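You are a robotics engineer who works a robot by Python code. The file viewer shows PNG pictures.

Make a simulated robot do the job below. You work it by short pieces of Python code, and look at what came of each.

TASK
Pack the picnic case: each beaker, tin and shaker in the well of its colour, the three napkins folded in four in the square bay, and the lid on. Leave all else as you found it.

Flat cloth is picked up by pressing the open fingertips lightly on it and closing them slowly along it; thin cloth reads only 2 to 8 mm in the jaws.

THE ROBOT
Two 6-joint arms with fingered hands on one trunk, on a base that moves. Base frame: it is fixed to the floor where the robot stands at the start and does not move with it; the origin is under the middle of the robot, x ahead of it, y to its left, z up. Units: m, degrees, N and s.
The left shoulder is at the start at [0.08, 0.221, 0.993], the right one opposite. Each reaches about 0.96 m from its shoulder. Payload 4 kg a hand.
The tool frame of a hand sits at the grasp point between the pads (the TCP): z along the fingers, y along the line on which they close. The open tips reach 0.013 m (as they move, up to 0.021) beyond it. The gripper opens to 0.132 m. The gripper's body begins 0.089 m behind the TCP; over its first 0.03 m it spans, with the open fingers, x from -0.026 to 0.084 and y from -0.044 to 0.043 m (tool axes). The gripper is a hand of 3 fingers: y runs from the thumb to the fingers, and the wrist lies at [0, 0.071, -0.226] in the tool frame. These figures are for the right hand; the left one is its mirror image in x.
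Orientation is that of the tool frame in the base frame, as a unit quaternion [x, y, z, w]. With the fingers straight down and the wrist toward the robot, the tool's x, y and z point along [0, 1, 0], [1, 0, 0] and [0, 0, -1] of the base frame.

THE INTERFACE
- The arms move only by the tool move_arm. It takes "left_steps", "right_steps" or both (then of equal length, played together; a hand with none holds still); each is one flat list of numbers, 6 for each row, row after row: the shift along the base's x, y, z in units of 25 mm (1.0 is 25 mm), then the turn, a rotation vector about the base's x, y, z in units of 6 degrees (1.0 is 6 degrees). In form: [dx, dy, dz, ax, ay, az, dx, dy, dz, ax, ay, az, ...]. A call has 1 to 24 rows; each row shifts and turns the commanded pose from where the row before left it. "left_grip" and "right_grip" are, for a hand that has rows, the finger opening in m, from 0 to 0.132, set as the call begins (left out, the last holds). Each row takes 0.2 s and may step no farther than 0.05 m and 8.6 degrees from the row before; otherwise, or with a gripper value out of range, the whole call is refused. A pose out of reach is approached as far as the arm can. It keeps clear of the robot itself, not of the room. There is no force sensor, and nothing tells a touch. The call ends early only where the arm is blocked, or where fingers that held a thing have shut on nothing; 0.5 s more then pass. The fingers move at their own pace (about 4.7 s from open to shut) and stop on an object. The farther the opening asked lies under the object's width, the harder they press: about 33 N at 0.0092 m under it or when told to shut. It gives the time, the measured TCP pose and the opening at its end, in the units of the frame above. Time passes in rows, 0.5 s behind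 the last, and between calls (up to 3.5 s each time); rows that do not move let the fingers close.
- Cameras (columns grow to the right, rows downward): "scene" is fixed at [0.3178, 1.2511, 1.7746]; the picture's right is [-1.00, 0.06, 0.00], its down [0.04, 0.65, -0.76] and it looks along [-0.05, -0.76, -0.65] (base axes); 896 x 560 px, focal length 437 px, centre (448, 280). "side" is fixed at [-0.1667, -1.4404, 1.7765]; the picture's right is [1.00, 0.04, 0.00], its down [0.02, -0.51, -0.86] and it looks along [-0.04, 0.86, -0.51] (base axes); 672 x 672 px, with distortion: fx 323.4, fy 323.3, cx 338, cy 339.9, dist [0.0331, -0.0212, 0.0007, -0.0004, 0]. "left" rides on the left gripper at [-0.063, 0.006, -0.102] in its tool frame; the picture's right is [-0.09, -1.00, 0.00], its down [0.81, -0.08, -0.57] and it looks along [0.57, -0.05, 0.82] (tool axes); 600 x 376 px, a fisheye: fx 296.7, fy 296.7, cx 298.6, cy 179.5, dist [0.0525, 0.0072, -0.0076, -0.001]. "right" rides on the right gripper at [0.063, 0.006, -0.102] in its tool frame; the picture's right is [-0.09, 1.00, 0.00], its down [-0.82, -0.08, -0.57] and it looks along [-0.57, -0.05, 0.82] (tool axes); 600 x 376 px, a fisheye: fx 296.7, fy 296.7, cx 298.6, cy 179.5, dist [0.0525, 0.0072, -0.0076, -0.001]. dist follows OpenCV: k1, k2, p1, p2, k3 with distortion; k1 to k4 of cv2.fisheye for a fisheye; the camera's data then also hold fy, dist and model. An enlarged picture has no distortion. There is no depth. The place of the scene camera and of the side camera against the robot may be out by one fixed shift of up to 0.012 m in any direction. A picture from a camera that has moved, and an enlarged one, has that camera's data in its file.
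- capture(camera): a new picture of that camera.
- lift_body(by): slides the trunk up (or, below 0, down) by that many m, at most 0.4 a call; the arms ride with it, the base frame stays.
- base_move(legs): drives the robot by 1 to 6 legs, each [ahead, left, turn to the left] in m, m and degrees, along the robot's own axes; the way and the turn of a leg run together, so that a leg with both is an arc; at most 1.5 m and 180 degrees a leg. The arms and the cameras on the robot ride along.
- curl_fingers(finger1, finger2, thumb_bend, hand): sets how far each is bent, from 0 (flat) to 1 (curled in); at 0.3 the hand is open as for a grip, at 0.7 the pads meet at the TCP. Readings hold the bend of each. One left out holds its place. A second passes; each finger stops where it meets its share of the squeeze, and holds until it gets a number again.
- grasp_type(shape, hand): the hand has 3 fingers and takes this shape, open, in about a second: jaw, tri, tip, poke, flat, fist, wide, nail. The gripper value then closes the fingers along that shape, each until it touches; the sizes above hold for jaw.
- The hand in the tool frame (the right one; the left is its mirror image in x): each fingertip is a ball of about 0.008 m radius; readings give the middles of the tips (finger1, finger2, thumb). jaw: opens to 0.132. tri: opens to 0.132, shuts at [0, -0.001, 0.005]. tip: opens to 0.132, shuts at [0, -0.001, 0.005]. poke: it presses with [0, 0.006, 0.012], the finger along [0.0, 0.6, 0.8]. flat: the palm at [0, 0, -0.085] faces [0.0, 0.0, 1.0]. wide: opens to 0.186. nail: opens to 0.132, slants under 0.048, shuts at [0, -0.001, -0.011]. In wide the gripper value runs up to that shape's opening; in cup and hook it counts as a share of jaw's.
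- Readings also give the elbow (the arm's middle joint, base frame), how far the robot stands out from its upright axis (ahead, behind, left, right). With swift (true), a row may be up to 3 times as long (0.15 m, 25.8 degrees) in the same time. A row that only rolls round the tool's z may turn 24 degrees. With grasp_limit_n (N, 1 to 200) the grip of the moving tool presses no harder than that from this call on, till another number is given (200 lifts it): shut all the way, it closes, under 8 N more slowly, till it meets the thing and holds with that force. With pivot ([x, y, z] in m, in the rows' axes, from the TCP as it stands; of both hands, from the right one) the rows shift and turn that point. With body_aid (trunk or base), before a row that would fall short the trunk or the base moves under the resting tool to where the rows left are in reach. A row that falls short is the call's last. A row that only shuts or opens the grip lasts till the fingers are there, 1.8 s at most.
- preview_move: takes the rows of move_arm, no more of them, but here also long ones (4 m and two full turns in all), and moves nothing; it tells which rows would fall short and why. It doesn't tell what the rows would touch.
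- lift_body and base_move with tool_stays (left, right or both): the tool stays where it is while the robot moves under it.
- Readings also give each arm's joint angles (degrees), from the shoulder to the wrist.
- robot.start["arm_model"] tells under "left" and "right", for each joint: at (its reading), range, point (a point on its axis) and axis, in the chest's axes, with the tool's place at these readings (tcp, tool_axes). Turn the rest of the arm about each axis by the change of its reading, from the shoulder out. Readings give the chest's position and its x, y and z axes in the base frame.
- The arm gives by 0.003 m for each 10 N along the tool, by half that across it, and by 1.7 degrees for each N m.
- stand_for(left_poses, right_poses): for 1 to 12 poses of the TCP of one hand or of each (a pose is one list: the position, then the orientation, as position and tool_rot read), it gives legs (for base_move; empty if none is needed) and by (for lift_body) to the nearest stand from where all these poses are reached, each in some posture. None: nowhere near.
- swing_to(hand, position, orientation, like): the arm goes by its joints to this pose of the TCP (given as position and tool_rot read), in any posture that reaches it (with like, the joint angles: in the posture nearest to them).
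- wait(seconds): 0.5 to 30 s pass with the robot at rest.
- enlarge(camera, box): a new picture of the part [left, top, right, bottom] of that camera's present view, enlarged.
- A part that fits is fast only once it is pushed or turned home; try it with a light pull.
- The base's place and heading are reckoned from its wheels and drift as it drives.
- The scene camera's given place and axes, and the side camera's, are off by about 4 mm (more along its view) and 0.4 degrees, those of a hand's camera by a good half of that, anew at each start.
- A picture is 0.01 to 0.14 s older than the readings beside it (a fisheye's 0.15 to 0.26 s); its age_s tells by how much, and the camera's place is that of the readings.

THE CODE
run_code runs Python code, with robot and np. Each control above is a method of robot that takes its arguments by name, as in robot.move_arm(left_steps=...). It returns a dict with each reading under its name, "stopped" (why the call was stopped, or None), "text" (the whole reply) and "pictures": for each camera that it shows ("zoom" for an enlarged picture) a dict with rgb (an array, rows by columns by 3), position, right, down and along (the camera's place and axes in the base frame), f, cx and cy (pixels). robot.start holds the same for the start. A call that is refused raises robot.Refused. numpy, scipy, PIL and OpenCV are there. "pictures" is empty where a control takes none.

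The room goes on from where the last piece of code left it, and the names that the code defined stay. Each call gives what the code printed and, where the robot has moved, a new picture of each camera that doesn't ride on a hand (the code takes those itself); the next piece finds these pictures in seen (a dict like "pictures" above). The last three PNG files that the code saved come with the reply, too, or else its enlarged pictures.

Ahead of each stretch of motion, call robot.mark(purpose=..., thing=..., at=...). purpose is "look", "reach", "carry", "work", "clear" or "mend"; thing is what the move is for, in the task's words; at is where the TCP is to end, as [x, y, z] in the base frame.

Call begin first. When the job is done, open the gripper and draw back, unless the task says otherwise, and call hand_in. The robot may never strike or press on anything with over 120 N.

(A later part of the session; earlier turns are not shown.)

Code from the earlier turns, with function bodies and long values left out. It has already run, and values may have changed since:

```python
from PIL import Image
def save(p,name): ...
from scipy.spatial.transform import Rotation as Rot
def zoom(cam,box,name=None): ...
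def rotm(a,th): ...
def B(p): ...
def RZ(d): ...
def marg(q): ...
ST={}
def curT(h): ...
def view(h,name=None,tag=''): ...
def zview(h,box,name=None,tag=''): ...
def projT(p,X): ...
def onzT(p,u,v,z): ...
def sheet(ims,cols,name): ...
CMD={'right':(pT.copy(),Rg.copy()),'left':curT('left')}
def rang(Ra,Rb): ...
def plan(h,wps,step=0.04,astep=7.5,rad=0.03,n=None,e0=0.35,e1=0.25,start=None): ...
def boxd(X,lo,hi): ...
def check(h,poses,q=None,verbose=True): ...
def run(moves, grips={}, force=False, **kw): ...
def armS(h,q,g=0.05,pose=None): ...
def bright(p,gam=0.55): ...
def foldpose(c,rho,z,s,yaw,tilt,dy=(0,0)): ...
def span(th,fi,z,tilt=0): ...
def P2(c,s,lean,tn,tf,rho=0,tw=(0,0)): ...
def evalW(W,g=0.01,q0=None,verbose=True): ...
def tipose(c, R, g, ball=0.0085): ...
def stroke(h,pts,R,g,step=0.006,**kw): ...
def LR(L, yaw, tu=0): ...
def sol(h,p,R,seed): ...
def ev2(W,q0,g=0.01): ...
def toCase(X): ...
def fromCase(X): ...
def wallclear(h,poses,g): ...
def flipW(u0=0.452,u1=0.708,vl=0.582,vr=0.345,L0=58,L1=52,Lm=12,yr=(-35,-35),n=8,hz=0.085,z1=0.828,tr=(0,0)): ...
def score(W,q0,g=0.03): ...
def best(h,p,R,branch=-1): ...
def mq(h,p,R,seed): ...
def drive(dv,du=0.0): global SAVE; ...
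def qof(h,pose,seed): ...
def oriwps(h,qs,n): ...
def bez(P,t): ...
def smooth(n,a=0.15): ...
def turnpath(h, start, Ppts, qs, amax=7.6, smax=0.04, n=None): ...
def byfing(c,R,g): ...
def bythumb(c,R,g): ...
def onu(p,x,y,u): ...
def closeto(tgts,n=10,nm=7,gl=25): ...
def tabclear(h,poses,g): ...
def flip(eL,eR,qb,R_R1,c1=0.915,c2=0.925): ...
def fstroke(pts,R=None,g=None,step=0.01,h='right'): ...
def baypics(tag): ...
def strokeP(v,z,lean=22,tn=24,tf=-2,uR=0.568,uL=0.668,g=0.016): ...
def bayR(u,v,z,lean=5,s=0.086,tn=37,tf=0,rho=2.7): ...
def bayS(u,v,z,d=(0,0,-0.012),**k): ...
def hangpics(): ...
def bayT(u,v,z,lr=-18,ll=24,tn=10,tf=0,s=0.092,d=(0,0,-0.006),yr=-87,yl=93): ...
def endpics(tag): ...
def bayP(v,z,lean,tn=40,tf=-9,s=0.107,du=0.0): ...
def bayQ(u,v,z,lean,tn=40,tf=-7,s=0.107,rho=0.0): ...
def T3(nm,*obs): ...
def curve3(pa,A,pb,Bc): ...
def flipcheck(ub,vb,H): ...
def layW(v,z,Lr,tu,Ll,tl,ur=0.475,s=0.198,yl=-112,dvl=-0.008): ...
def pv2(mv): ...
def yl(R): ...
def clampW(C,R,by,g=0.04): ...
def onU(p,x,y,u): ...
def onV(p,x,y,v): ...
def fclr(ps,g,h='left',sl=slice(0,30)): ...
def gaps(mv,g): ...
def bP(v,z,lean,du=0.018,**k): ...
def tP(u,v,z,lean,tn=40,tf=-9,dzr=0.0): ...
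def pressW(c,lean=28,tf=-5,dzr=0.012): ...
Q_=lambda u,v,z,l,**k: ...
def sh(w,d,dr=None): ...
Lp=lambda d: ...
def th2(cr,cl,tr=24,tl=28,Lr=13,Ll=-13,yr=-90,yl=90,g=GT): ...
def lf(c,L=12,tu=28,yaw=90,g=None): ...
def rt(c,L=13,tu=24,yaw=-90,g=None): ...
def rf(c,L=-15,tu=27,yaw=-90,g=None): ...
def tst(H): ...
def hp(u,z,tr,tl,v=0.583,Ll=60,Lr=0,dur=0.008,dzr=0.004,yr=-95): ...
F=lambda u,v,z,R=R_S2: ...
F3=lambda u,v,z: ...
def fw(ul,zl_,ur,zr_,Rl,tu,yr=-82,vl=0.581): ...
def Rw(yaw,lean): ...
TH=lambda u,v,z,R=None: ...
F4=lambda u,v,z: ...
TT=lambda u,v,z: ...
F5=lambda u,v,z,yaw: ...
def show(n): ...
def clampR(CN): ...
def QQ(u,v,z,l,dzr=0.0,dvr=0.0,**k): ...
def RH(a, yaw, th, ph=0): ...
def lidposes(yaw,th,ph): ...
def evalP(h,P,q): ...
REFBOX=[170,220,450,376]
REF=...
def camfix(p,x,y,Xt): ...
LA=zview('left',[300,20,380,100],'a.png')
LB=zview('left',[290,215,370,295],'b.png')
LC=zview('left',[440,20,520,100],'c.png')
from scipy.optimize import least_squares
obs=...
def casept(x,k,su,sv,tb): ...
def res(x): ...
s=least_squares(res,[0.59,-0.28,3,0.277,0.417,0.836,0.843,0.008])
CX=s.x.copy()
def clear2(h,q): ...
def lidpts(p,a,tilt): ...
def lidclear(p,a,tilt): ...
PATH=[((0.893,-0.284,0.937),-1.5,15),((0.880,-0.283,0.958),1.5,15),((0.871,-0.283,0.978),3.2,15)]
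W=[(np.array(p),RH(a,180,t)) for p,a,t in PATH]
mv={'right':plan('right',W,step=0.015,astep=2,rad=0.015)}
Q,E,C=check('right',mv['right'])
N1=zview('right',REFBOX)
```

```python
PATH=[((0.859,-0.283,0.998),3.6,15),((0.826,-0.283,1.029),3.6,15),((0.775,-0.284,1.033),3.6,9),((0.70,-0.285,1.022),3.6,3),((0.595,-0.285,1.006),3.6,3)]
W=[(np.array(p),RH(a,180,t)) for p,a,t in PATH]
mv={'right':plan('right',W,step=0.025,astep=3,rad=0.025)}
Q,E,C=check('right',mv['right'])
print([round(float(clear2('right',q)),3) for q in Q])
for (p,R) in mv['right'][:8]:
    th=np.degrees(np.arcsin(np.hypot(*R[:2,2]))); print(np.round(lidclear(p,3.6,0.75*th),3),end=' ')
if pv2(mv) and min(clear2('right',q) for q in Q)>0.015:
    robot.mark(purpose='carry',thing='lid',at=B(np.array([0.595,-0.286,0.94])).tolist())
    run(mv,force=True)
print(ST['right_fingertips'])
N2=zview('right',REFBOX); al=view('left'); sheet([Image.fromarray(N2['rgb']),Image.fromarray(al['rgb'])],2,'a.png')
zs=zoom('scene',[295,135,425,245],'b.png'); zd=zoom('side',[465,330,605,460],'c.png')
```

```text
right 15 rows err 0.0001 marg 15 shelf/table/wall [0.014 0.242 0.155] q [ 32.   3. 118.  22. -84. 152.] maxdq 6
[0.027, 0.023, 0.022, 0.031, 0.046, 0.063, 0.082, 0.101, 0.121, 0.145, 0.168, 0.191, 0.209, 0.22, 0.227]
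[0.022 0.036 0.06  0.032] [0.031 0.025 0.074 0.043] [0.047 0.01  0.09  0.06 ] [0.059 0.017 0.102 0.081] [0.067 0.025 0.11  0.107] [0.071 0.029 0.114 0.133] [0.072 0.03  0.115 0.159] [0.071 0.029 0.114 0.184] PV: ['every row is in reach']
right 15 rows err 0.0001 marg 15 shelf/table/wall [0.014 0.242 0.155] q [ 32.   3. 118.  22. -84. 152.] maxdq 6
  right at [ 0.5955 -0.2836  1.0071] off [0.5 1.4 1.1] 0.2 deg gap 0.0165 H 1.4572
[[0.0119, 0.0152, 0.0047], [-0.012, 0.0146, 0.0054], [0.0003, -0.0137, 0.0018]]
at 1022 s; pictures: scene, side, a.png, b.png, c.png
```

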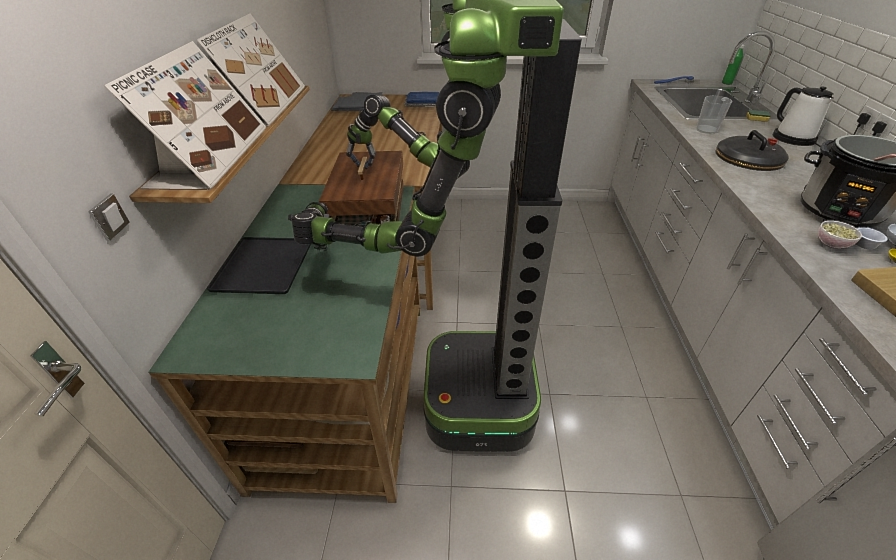

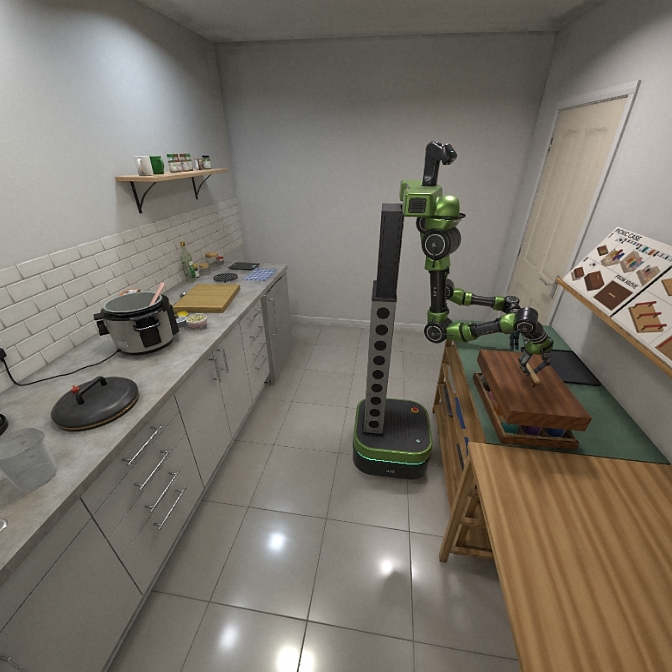

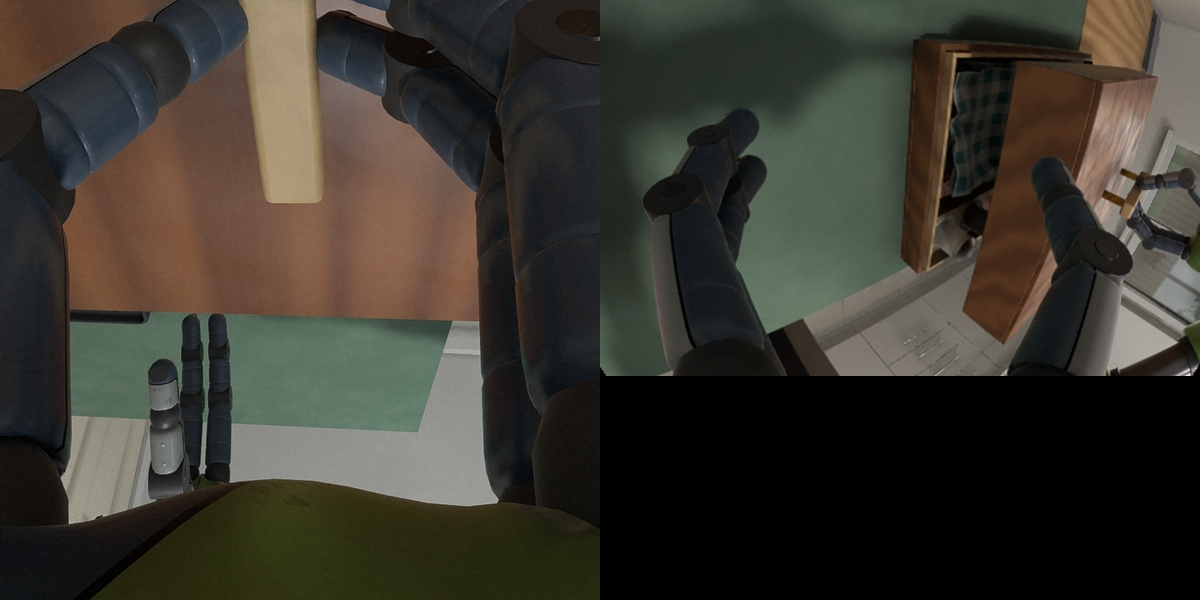

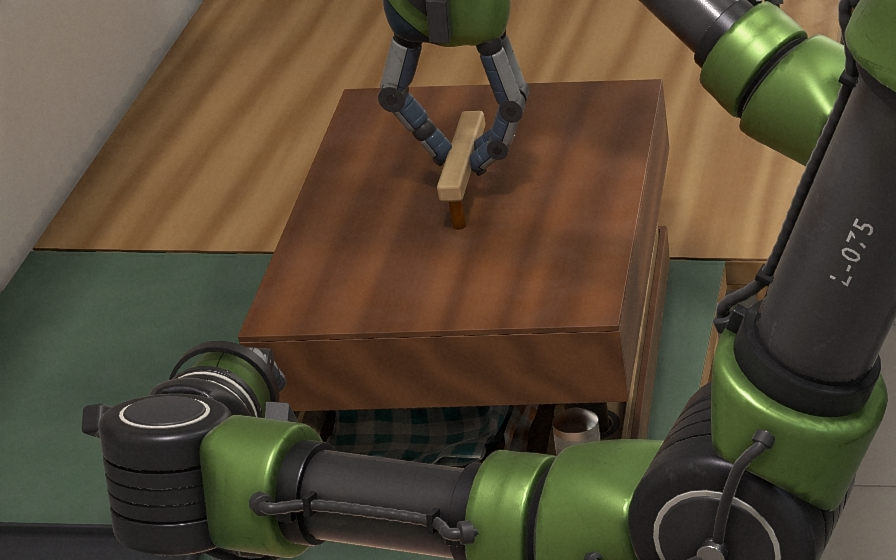

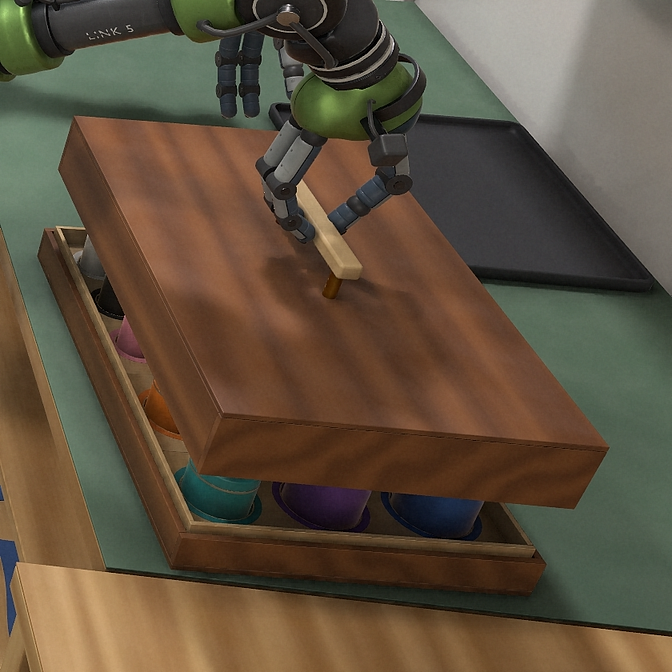

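```python
P1=zview('left',[400,30,570,130],'a.png'); P2_=zview('left',[340,275,430,365],'b.png')
P3=zoom('side',[490,400,546,456]); P4=zoom('side',[550,400,606,456]); P5=zoom('side',[460,342,516,398])
sheet([Image.fromarray(p['rgb']) for p in (P3,P4,P5)],3,'c.png')
```

```text
at 1022 s; pictures: a.png, b.png
```

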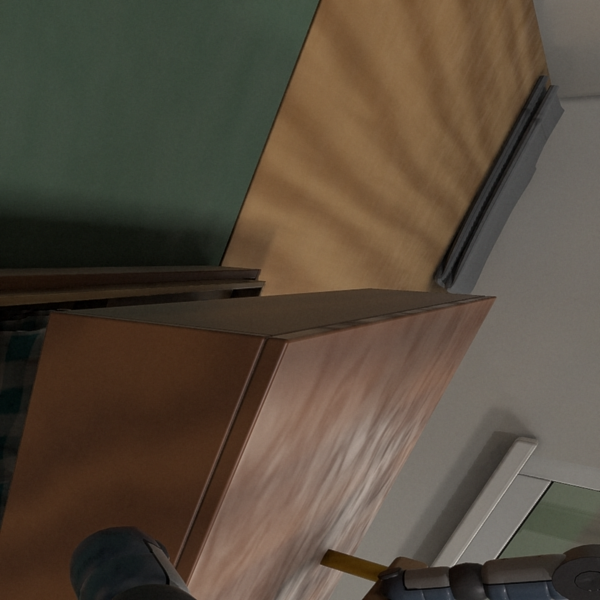

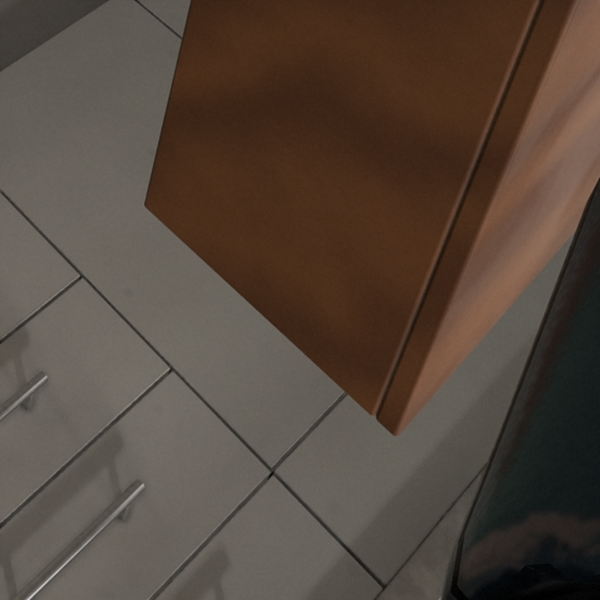

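```python
save(P3,'a.png'); save(P4,'b.png'); save(P5,'c.png')
```

```text
at 1022 s; pictures: a.png, b.png, c.png
```

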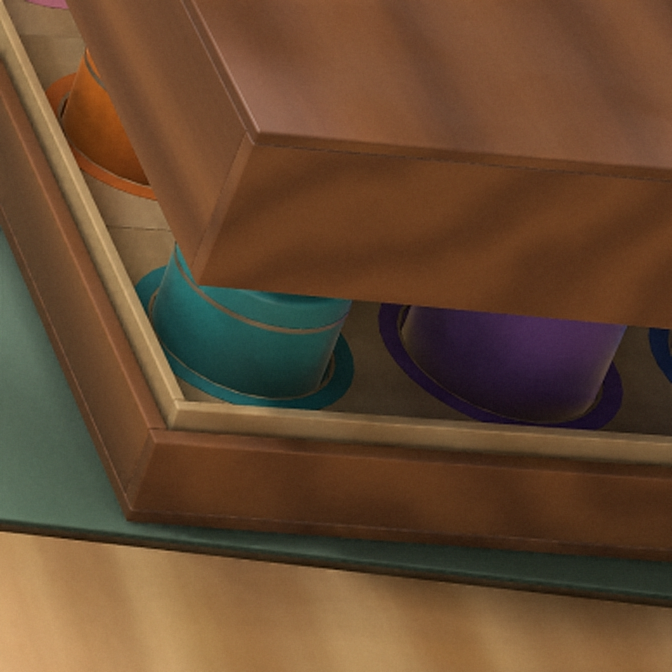

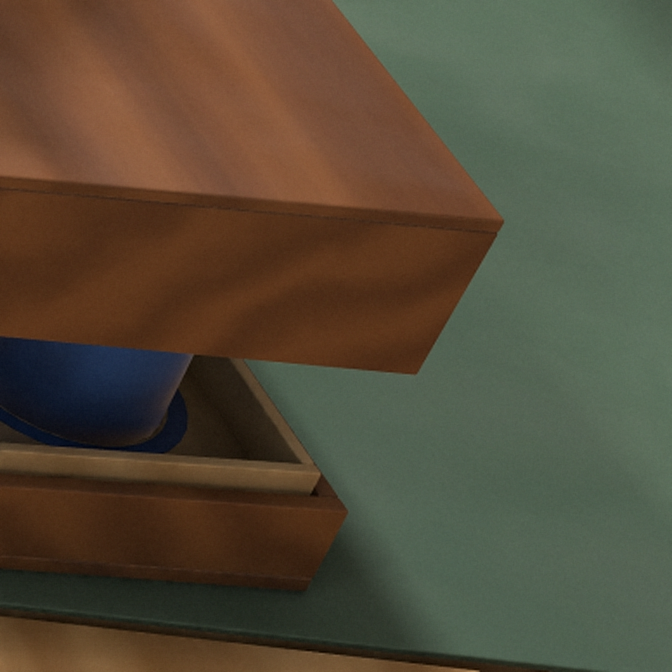

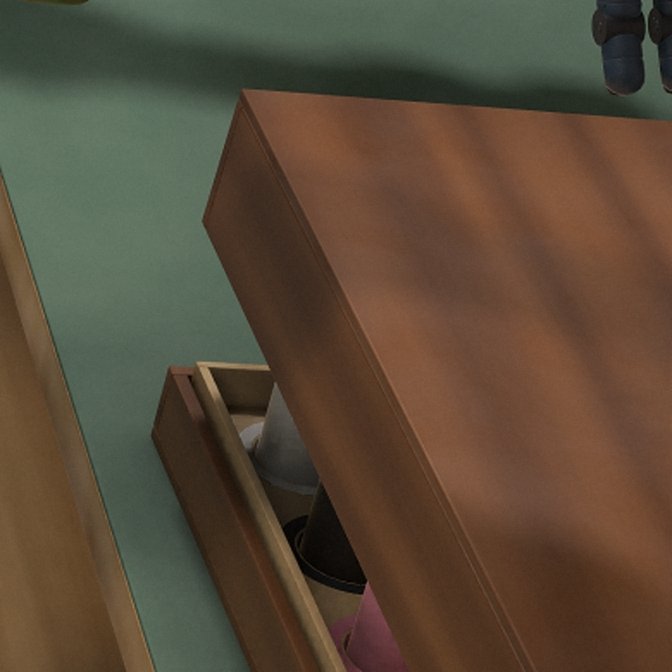

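```python
P6=zoom('scene',[315,188,411,230],'a.png'); P7=zoom('scene',[330,145,420,200],'b.png')
```

```text
at 1022 s; pictures: a.png, b.png
```

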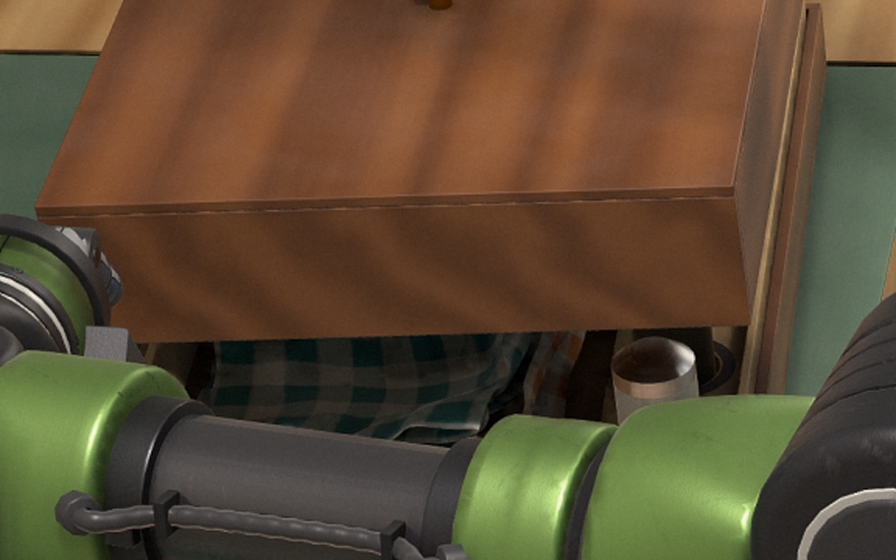

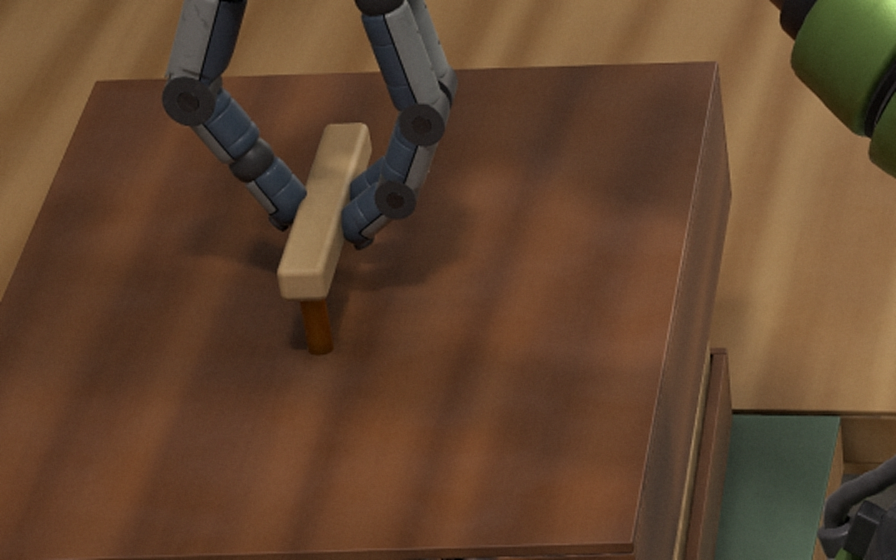

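```python
P8=zoom('scene',[315,195,405,260])
OC=[('left',)+o for o in obs]+[('side',P3,'o',-1,-1,'t',152,443),('side',P3,'o',-1,-1,'b',128,521),('side',P3,'r',-1,-1,'t',176,410),
 ('side',P4,'o',1,-1,'t',347,511),('side',P4,'o',1,-1,'b',306,591),('side',P4,'r',1,-1,'t',320,471),
 ('side',P5,'o',-1,1,'t',169,367),('side',P5,'o',-1,1,'b',151,434),('side',P5,'r',-1,1,'t',195,362),
 ('scene',P6,'o',-1,-1,'t',822,4),('scene',P7,'o',-1,-1,'t',726,349),
 ('scene',P8,'o',1,1,'t',143,320),('scene',P8,'o',1,1,'b',157,383),('scene',P8,'o',-1,1,'t',763,313),('scene',P8,'o',-1,1,'b',764,376),('scene',P8,'r',1,1,'t',160,297),('scene',P8,'r',-1,1,'t',742,290)]
OL1=[('side',P3,-1,-1,'t',257,133),('side',P3,-1,-1,'b',195,285),('side',P4,1,-1,'t',504,221),('side',P4,1,-1,'b',416,374),('side',P5,-1,1,'t',244,89),('side',P5,-1,1,'b',202,220),
 ('scene',P6,1,1,'t',35,207),('scene',P6,-1,1,'t',734,186),('scene',P6,-1,1,'b',748,325),('scene',P7,1,-1,'t',95,81),('scene',P7,-1,-1,'t',717,62),('scene',P7,-1,-1,'b',731,190),
 ('left',P1,1,1,'b',50,312),('left',P1,1,1,'t',286,340),('left',P1,1,-1,'t',496,297),('left',P1,1,-1,'b',370,289),('left',P2_,-1,1,'b',144,206),('left',P2_,-1,1,'t',396,436)]
CAMS=['left','side','scene']
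def camc(p,c):
    q=dict(p); Rc=Rot.from_rotvec(c[:3]).as_matrix()
    for k in ('right','down','along'): q[k]=Rc@np.array(p[k])
    q['position']=np.array(p['position'])+c[3:6]; return q
def lidpt(x,l,su,sv,tb):
    # l: pose of the lid's bottom centre in the case's frame (du,dv,z, rx,ry,rz in deg)
    W_,L_,Hl=x[3]+x[9],x[4]+x[10],x[8]
    X=np.array(l[:3])+Rot.from_rotvec(np.radians(l[3:6])).as_matrix()@np.array([su*W_/2,sv*L_/2,Hl if tb=='t' else 0])
    return np.array([x[0],x[1],0])+RZ(x[2])@X
def bundle(OLs,x0=None,verbose=True):
    n=len(OLs)
    def parts(x): return x[:11],{c:x[11+6*i:17+6*i] for i,c in enumerate(CAMS)},[x[29+6*j:35+6*j] for j in range(n)]
    def R_(x,raw=False):
        g,cc,ls=parts(x); r=[]
        def e(c,p,X,px,py):
            d=(projT(camc(p,cc[c]),X)[0]-[px,py]); dist=np.linalg.norm(B(X)-p['position']); mm=d/p['f']*dist*1000
            return mm if raw else d/1.2
        for c,p,k,su,sv,tb,px,py in OC: r.append(e(c,p,casept(g,k,su,sv,tb),px,py))
        for l,OL in zip(ls,OLs):
            for c,p,su,sv,tb,px,py in OL: r.append(e(c,p,lidpt(g,l,su,sv,tb),px,py))
        if raw: return np.array(r)
        r+=[cc['left'][:3]/0.005,cc['left'][3:]/0.002,cc['side'][:3]/0.008,cc['side'][3:]/0.015,cc['scene'][:3]/0.008,cc['scene'][3:]/0.015,g[9:11]/0.002]
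        return np.concatenate(r)
    if x0 is None: x0=np.r_[CX,0.062,0,0,np.zeros(18)]
    while len(x0)<29+6*n: x0=np.r_[x0,0,0,0.87,0,0,0]
    s=least_squares(R_,x0[:29+6*n],loss='soft_l1',x_scale='jac'); g,cc,ls=parts(s.x)
    cov=np.linalg.pinv(s.jac.T@s.jac); sd=np.sqrt(np.diag(cov))
    if verbose:
        print('case',g.round(4)); 
        for c in CAMS: print(c,np.degrees(cc[c][:3]).round(2),cc[c][3:].round(4))
        for j,l in enumerate(ls): print('lid',j,'mm',(l[:3]*1000).round(1),'deg',l[3:].round(2),'sd',(sd[29+6*j:32+6*j]*1000).round(2),sd[32+6*j:35+6*j].round(2))
        rr=R_(s.x,True); print('res mm',np.linalg.norm(rr,axis=1).round(1))
    return s.x,g,ls
XB,g_,ls=bundle([OL1])
print(curT('right'))
```

```text
case [ 0.5929 -0.2776  3.3783  0.2703  0.411   0.8352  0.843   0.0071  0.0622 -0.0003  0.0003]
left [ 0.11 -0.04 -0.64] [-0.0001 -0.0001 -0.0012]
side [-0.12  0.01  0.45] [ 0.006  -0.0046  0.0017]
scene [-0.12 -0.32  0.21] [-0.0006  0.0087 -0.0004]
lid 0 mm [ -5.1  -5.7 905. ] deg [ 0.27  1.32 -0.54] sd [0.23 0.29 0.67] [0.06 0.08 0.05]
res mm [0.1 0.3 0.1 0.4 0.6 0.4 0.5 0.3 9.4 0.7 0.8 0.  0.1 0.5 1.3 0.5 0.5 0.3 0.6 0.2 0.1 1.4 1.8 1.  0.6 0.8 0.3 0.4 0.  0.2 0.8 0.7 0.3 0.6 0.7 0.5 0.2
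 2.6 0.1 0.4 0.3 1.2 0.5 0.1]
(array([ 0.5955, -0.2836,  1.0071]), array([[ 0.0608, -0.9966,  0.0551],
       [-0.9981, -0.0607,  0.0032],
       [ 0.0002, -0.0552, -0.9985]]))
at 1022 s; pictures: 2064_zoom.png
```

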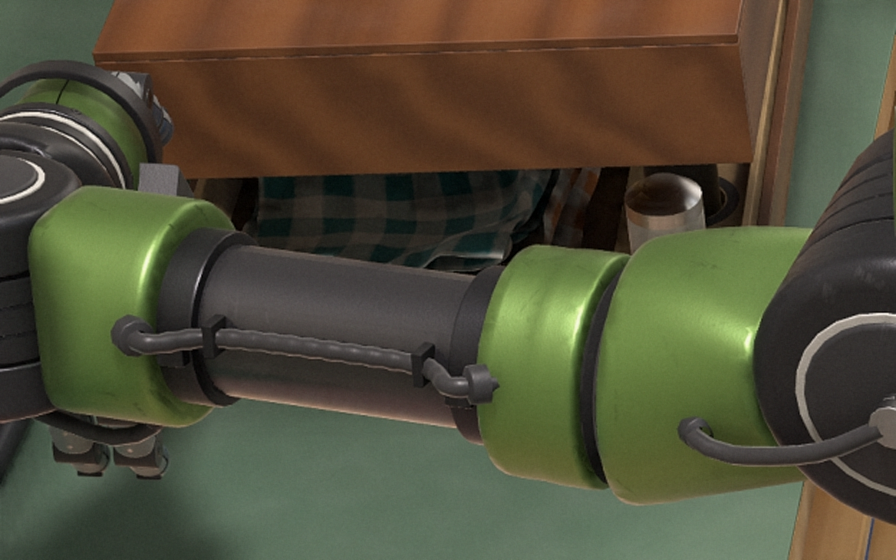

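```python
def lidtarget(g,l,zb,gain=1.0):
    # rigid move that takes the lid's bottom centre to the case's centre at height zb, level and square
    Rc=RZ(g[2]); Rl=Rc@Rot.from_rotvec(np.radians(l[3:6])).as_matrix(); c=np.array([g[0],g[1],0])+Rc@np.array(l[:3])
    dR=Rc@Rl.T; pm,Rm_=curT('right'); pc,Rcm=CMD['right']
    pn=np.array([g[0],g[1],zb])+dR@(pm-c)
    return pc+(pn-pm),dR@Rcm
OC=[o for o in OC if o[-2:]!=(253,286)]
XB,g_,ls=bundle([OL1],XB,verbose=False); print(ls[0].round(4))
t=lidtarget(g_,ls[0],0.852); print(t[0]-CMD['right'][0],rang(t[1],CMD['right'][1]))
mv={'right':plan('right',[(np.r_[t[0][:2],CMD['right'][0][2]-0.015],t[1]),t],step=0.013,astep=1,rad=0.01)}
print(len(mv['right']))
robot.mark(purpose='carry',thing='lid',at=B(t[0]+[0,0,-0.017]).tolist())
run(mv,force=True)
Q1=zview('left',[300,20,460,110],'a.png'); Q2=zview('left',[290,215,400,325],'b.png'); Q3=zoom('side',[490,410,546,466],'c.png')
```

```text
[-0.0052 -0.0057  0.9052  0.2657  1.3184 -0.5525]
[ 0.0024  0.0064 -0.0531] 1.4539555318624324
7
right 7 rows err 0.0001 marg 21 shelf/table/wall [0.219 0.225 0.402] q [ 31.  -1. 113.  23. -74. 148.] maxdq 2
  right at [ 0.5978 -0.2772  0.9542] off [0.3 1.3 1.3] 0.4 deg gap 0.0156 H 1.4573
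at 1024 s; pictures: scene, side, a.png, b.png, c.png
```

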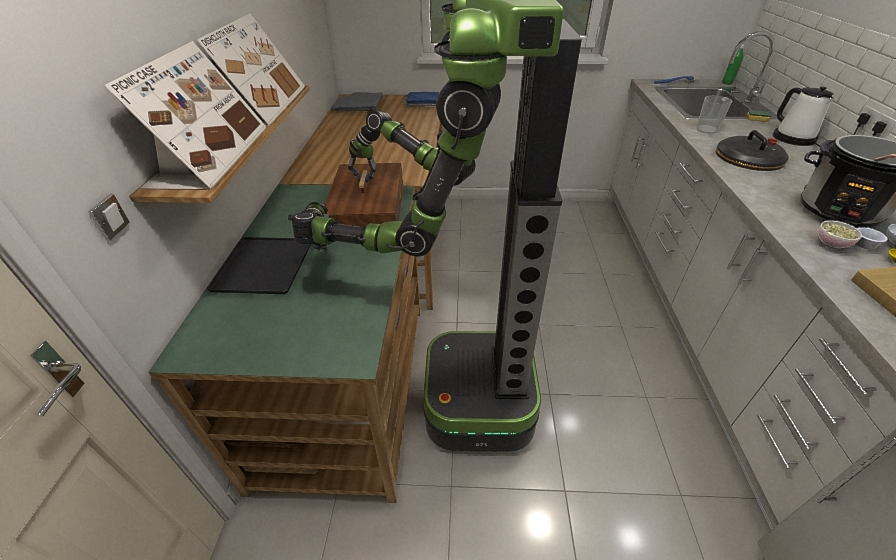

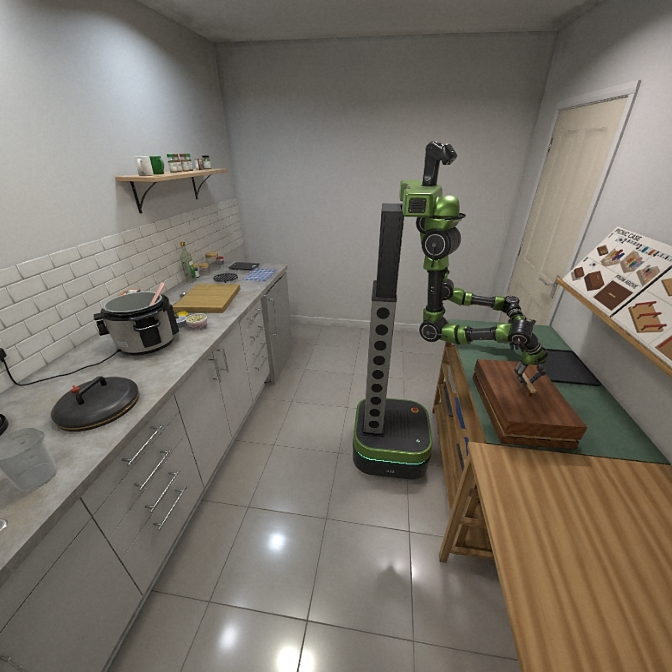

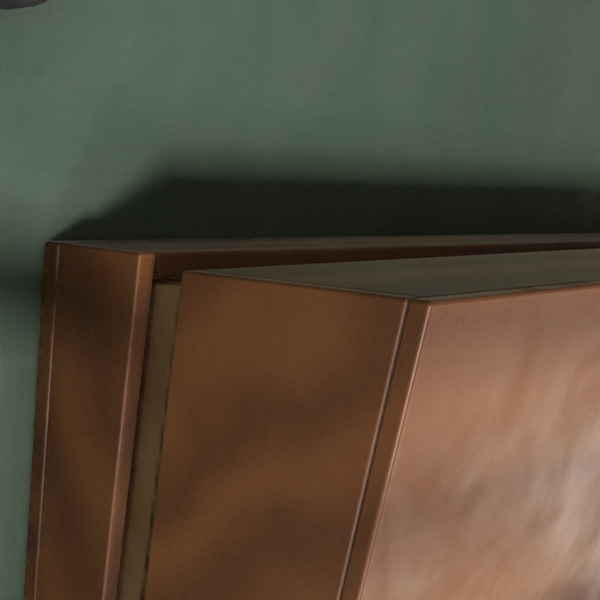

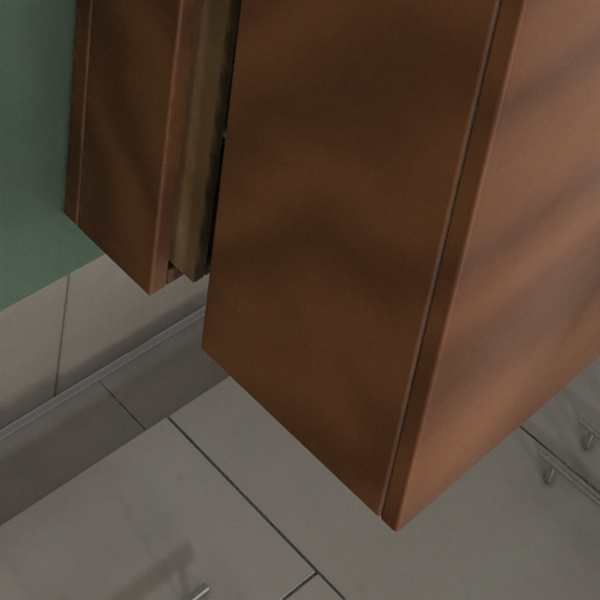

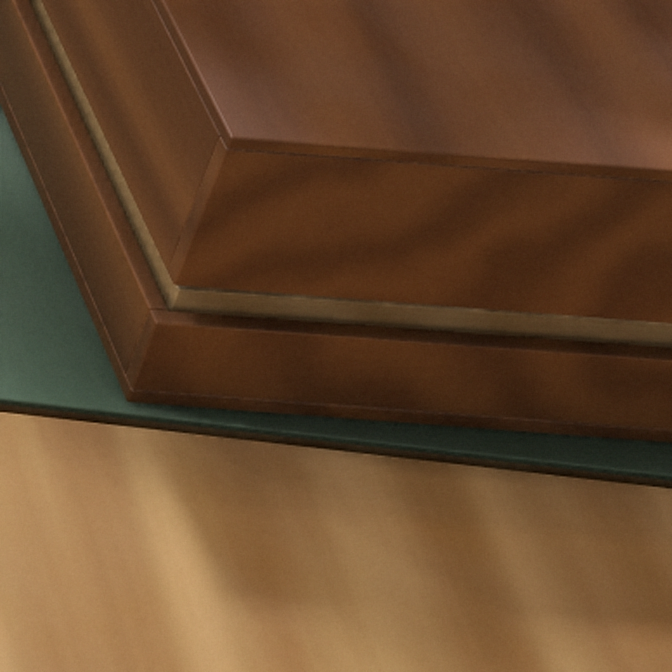

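```python
Q4=zoom('side',[550,410,606,466],'a.png'); Q5=zoom('side',[460,350,516,406],'b.png'); Q6=zoom('scene',[318,158,414,228],'c.png')
```

```text
at 1024 s; pictures: a.png, b.png, c.png
```

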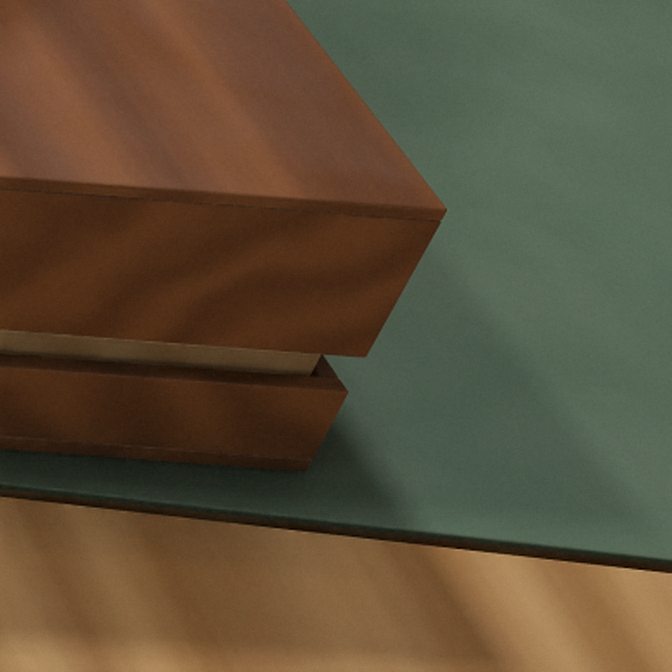

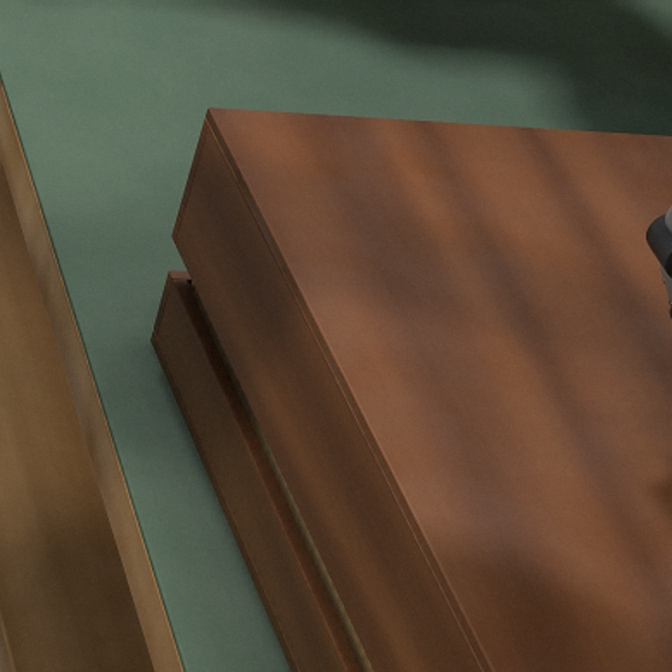

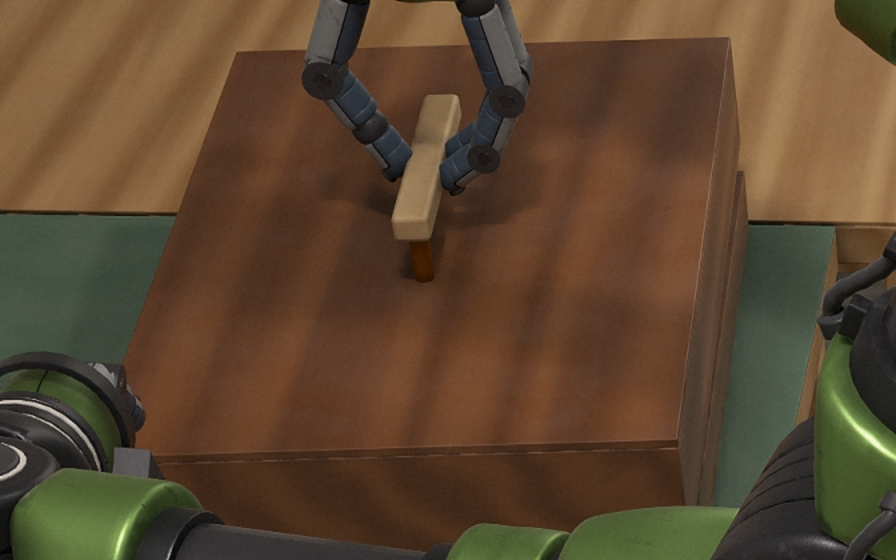

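```python
Q7=zview('left',[465,25,545,105],'a.png'); Q8=zview('left',[300,20,380,100],'b.png')
```

```text
at 1024 s; pictures: a.png, b.png
```

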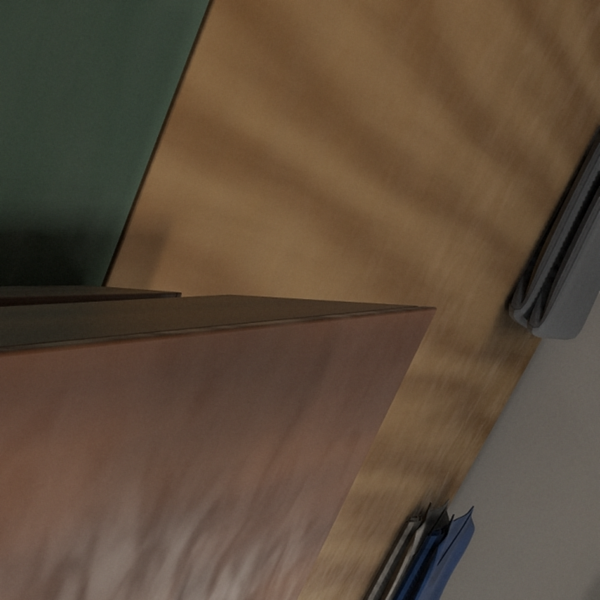

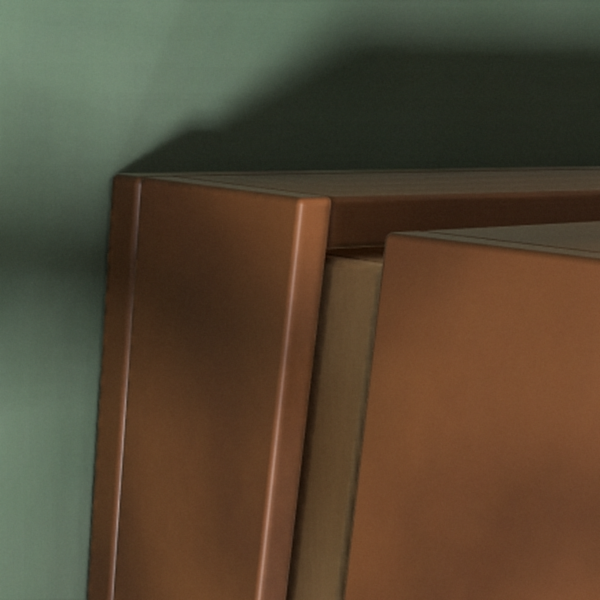

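```python
OC+=[('left',Q8,'o',1,1,'t',300,198),('left',Q8,'o',1,1,'b',114,176),('left',Q2,'o',-1,1,'t',151,294),('left',Q2,'o',-1,1,'b',64,210),('left',Q7,'o',1,-1,'t',181,293),
 ('side',Q3,'o',-1,-1,'t',152,323),('side',Q3,'o',-1,-1,'b',128,401),('side',Q4,'o',1,-1,'t',347,392),('side',Q4,'o',1,-1,'b',306,470),('side',Q5,'o',-1,1,'t',169,271),('side',Q5,'o',-1,1,'b',151,339),('scene',Q6,'o',-1,-1,'t',744,172)]
OL2=[('left',Q8,1,1,'b',387,234),('left',Q1,1,1,'t',428,303),('left',Q1,1,1,'b',183,271),('left',Q2,-1,1,'b',201,348),('left',Q2,-1,1,'t',395,531),('left',Q7,1,-1,'t',437,308),('left',Q7,1,-1,'b',222,295),
 ('side',Q3,-1,-1,'t',232,139),('side',Q3,-1,-1,'b',170,285),('side',Q4,1,-1,'t',447,210),('side',Q4,1,-1,'b',366,357),('side',Q5,-1,1,'t',208,108),('side',Q5,-1,1,'b',172,238),
 ('scene',Q6,1,-1,'t',237,52),('scene',Q6,-1,-1,'t',729,38),('scene',Q6,-1,1,'t',678,440),('scene',Q6,-1,-1,'b',739,152)]
XB,g_,ls=bundle([OL1,OL2],XB)
l=ls[1]
for su,sv in ((1,1),(-1,1),(-1,-1),(1,-1)): print(su,sv,(((lidpt(g_,l,su,sv,'b')-casept(g_,'o',su,sv,'t'))@RZ(g_[2]))*1000).round(1))
```

```text
case [ 0.5931 -0.277   3.3953  0.2703  0.41    0.8352  0.8431  0.0071  0.0623  0.0001  0.0001]
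left [ 0.12 -0.04 -0.62] [-0.0001 -0.0001 -0.0011]
side [-0.15 -0.05  0.43] [ 0.0054 -0.0023  0.001 ]
scene [-0.05 -0.35  0.24] [-0.0018  0.0084  0.0018]
lid 0 mm [ -5.3  -5.9 905.1] deg [ 0.27  1.32 -0.54] sd [0.21 0.27 0.63] [0.05 0.07 0.05]
lid 1 mm [ -0.9  -0.  851.8] deg [0.1  0.66 0.41] sd [0.19 0.3  0.39] [0.07 0.07 0.04]
res mm [0.1 0.3 0.1 0.4 0.5 0.4 0.2 0.2 0.8 0.8 0.2 0.1 0.5 1.2 0.3 0.8 0.3 0.8 0.2 0.2 1.5 1.9 1.  0.5 0.8 0.3 0.1 0.3 0.9 0.1 1.  0.6 0.1 0.4 0.2 0.6 0.5
 0.4 0.2 0.3 0.3 0.9 0.9 0.2 0.5 0.9 0.2 0.1 2.9 0.1 0.3 0.5 1.4 0.5 0.2 0.1 0.3 0.2 0.4 0.3 2.9 1.1 1.5 0.8 0.2 0.4 0.6 1.5 0.6 0.8 0.8 5.8]
1 1 [-2.4  1.  15.4]
-1 1 [-2.4 -1.  18.5]
-1 -1 [ 0.5 -1.1 17.8]
1 -1 [ 0.6  0.9 14.6]
at 1024 s; pictures: none, as the robot has not moved
```

```python
def ang(R): return round(float(np.degrees(np.arctan2(R[0,0],-R[1,0]))),2), round(float(np.degrees(np.arcsin(-R[2,1]))),2), round(float(np.degrees(np.arcsin(R[2,0]))),2)
print('meas',ang(curT('right')[1]),'cmd',ang(CMD['right'][1]))
OL2=OL2[:-1]; XB,g_,ls=bundle([OL1,OL2],XB,verbose=False); print(ls[1].round(4))
t=lidtarget(g_,ls[1],0.8465); print(t[0]-CMD['right'][0],ang(t[1]))
mv={'right':plan('right',[t],n=3)}
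robot.mark(purpose='carry',thing='lid',at=B(t[0]+[0,0,-0.011]).tolist())
run(mv,force=True); print('meas',ang(curT('right')[1]))
U1=zview('left',[300,20,380,100],'a.png'); U2=zview('left',[290,215,400,325],'b.png'); U3=zoom('side',[490,410,546,466],'c.png')
```

```text
meas (4.36, 4.06, 0.43) cmd (4.15, 4.32, 0.28)
[-0.001  -0.0002  0.8519  0.0697  0.6833  0.4051]
[-0.0002  0.0002 -0.0053] (3.74, 5.0, 0.35)
right 3 rows err 0.0001 marg 24 shelf/table/wall [0.235 0.219 0.403] q [ 31.  -2. 112.  24. -72. 147.] maxdq 1
  right at [ 0.597  -0.2765  0.9485] off [-0.2  1.8  0.9] 0.4 deg gap 0.0156 H 1.4572
meas (3.88, 4.63, 0.32)
at 1025 s; pictures: scene, side, a.png, b.png, c.png
```

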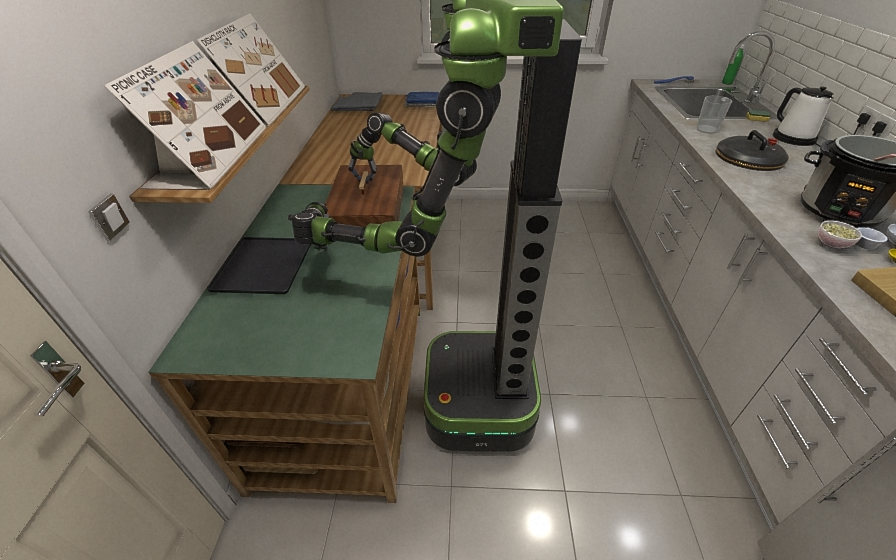

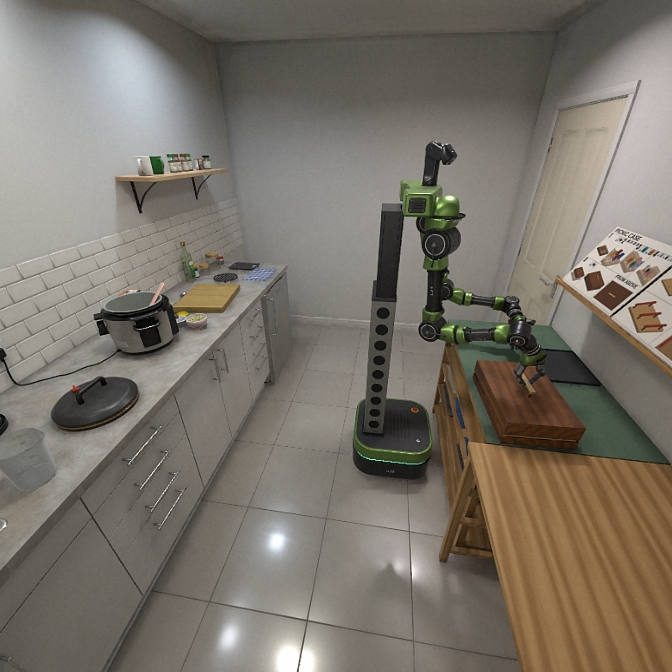

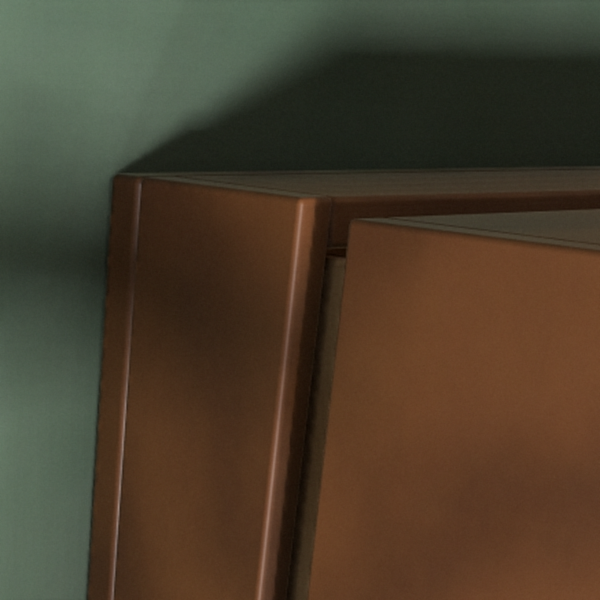

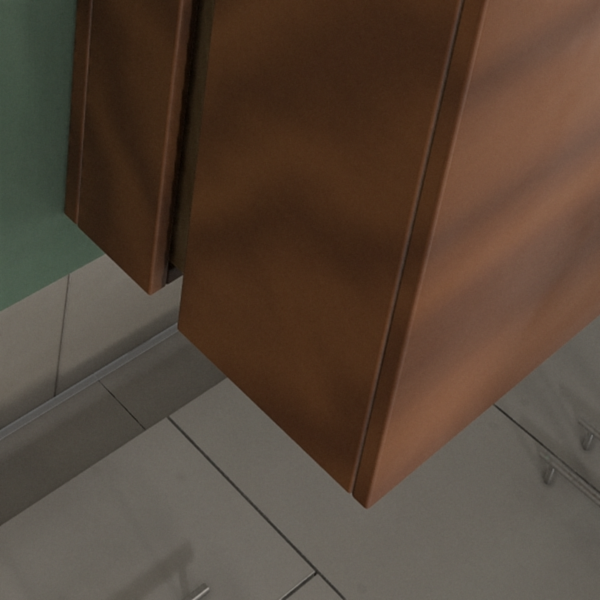

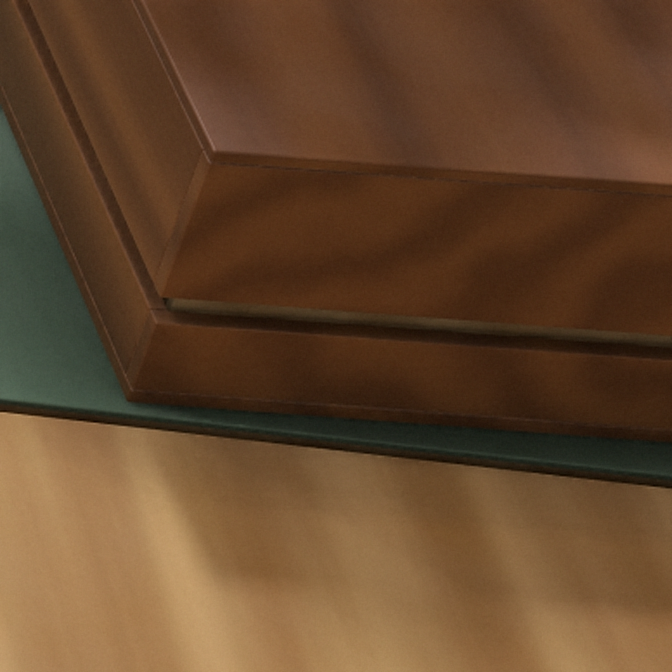

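```python
U4=zoom('side',[550,410,606,466],'a.png'); U5=zoom('side',[460,350,516,406],'b.png'); U6=zview('left',[400,20,540,100],'c.png')
```

```text
at 1025 s; pictures: a.png, b.png, c.png
```

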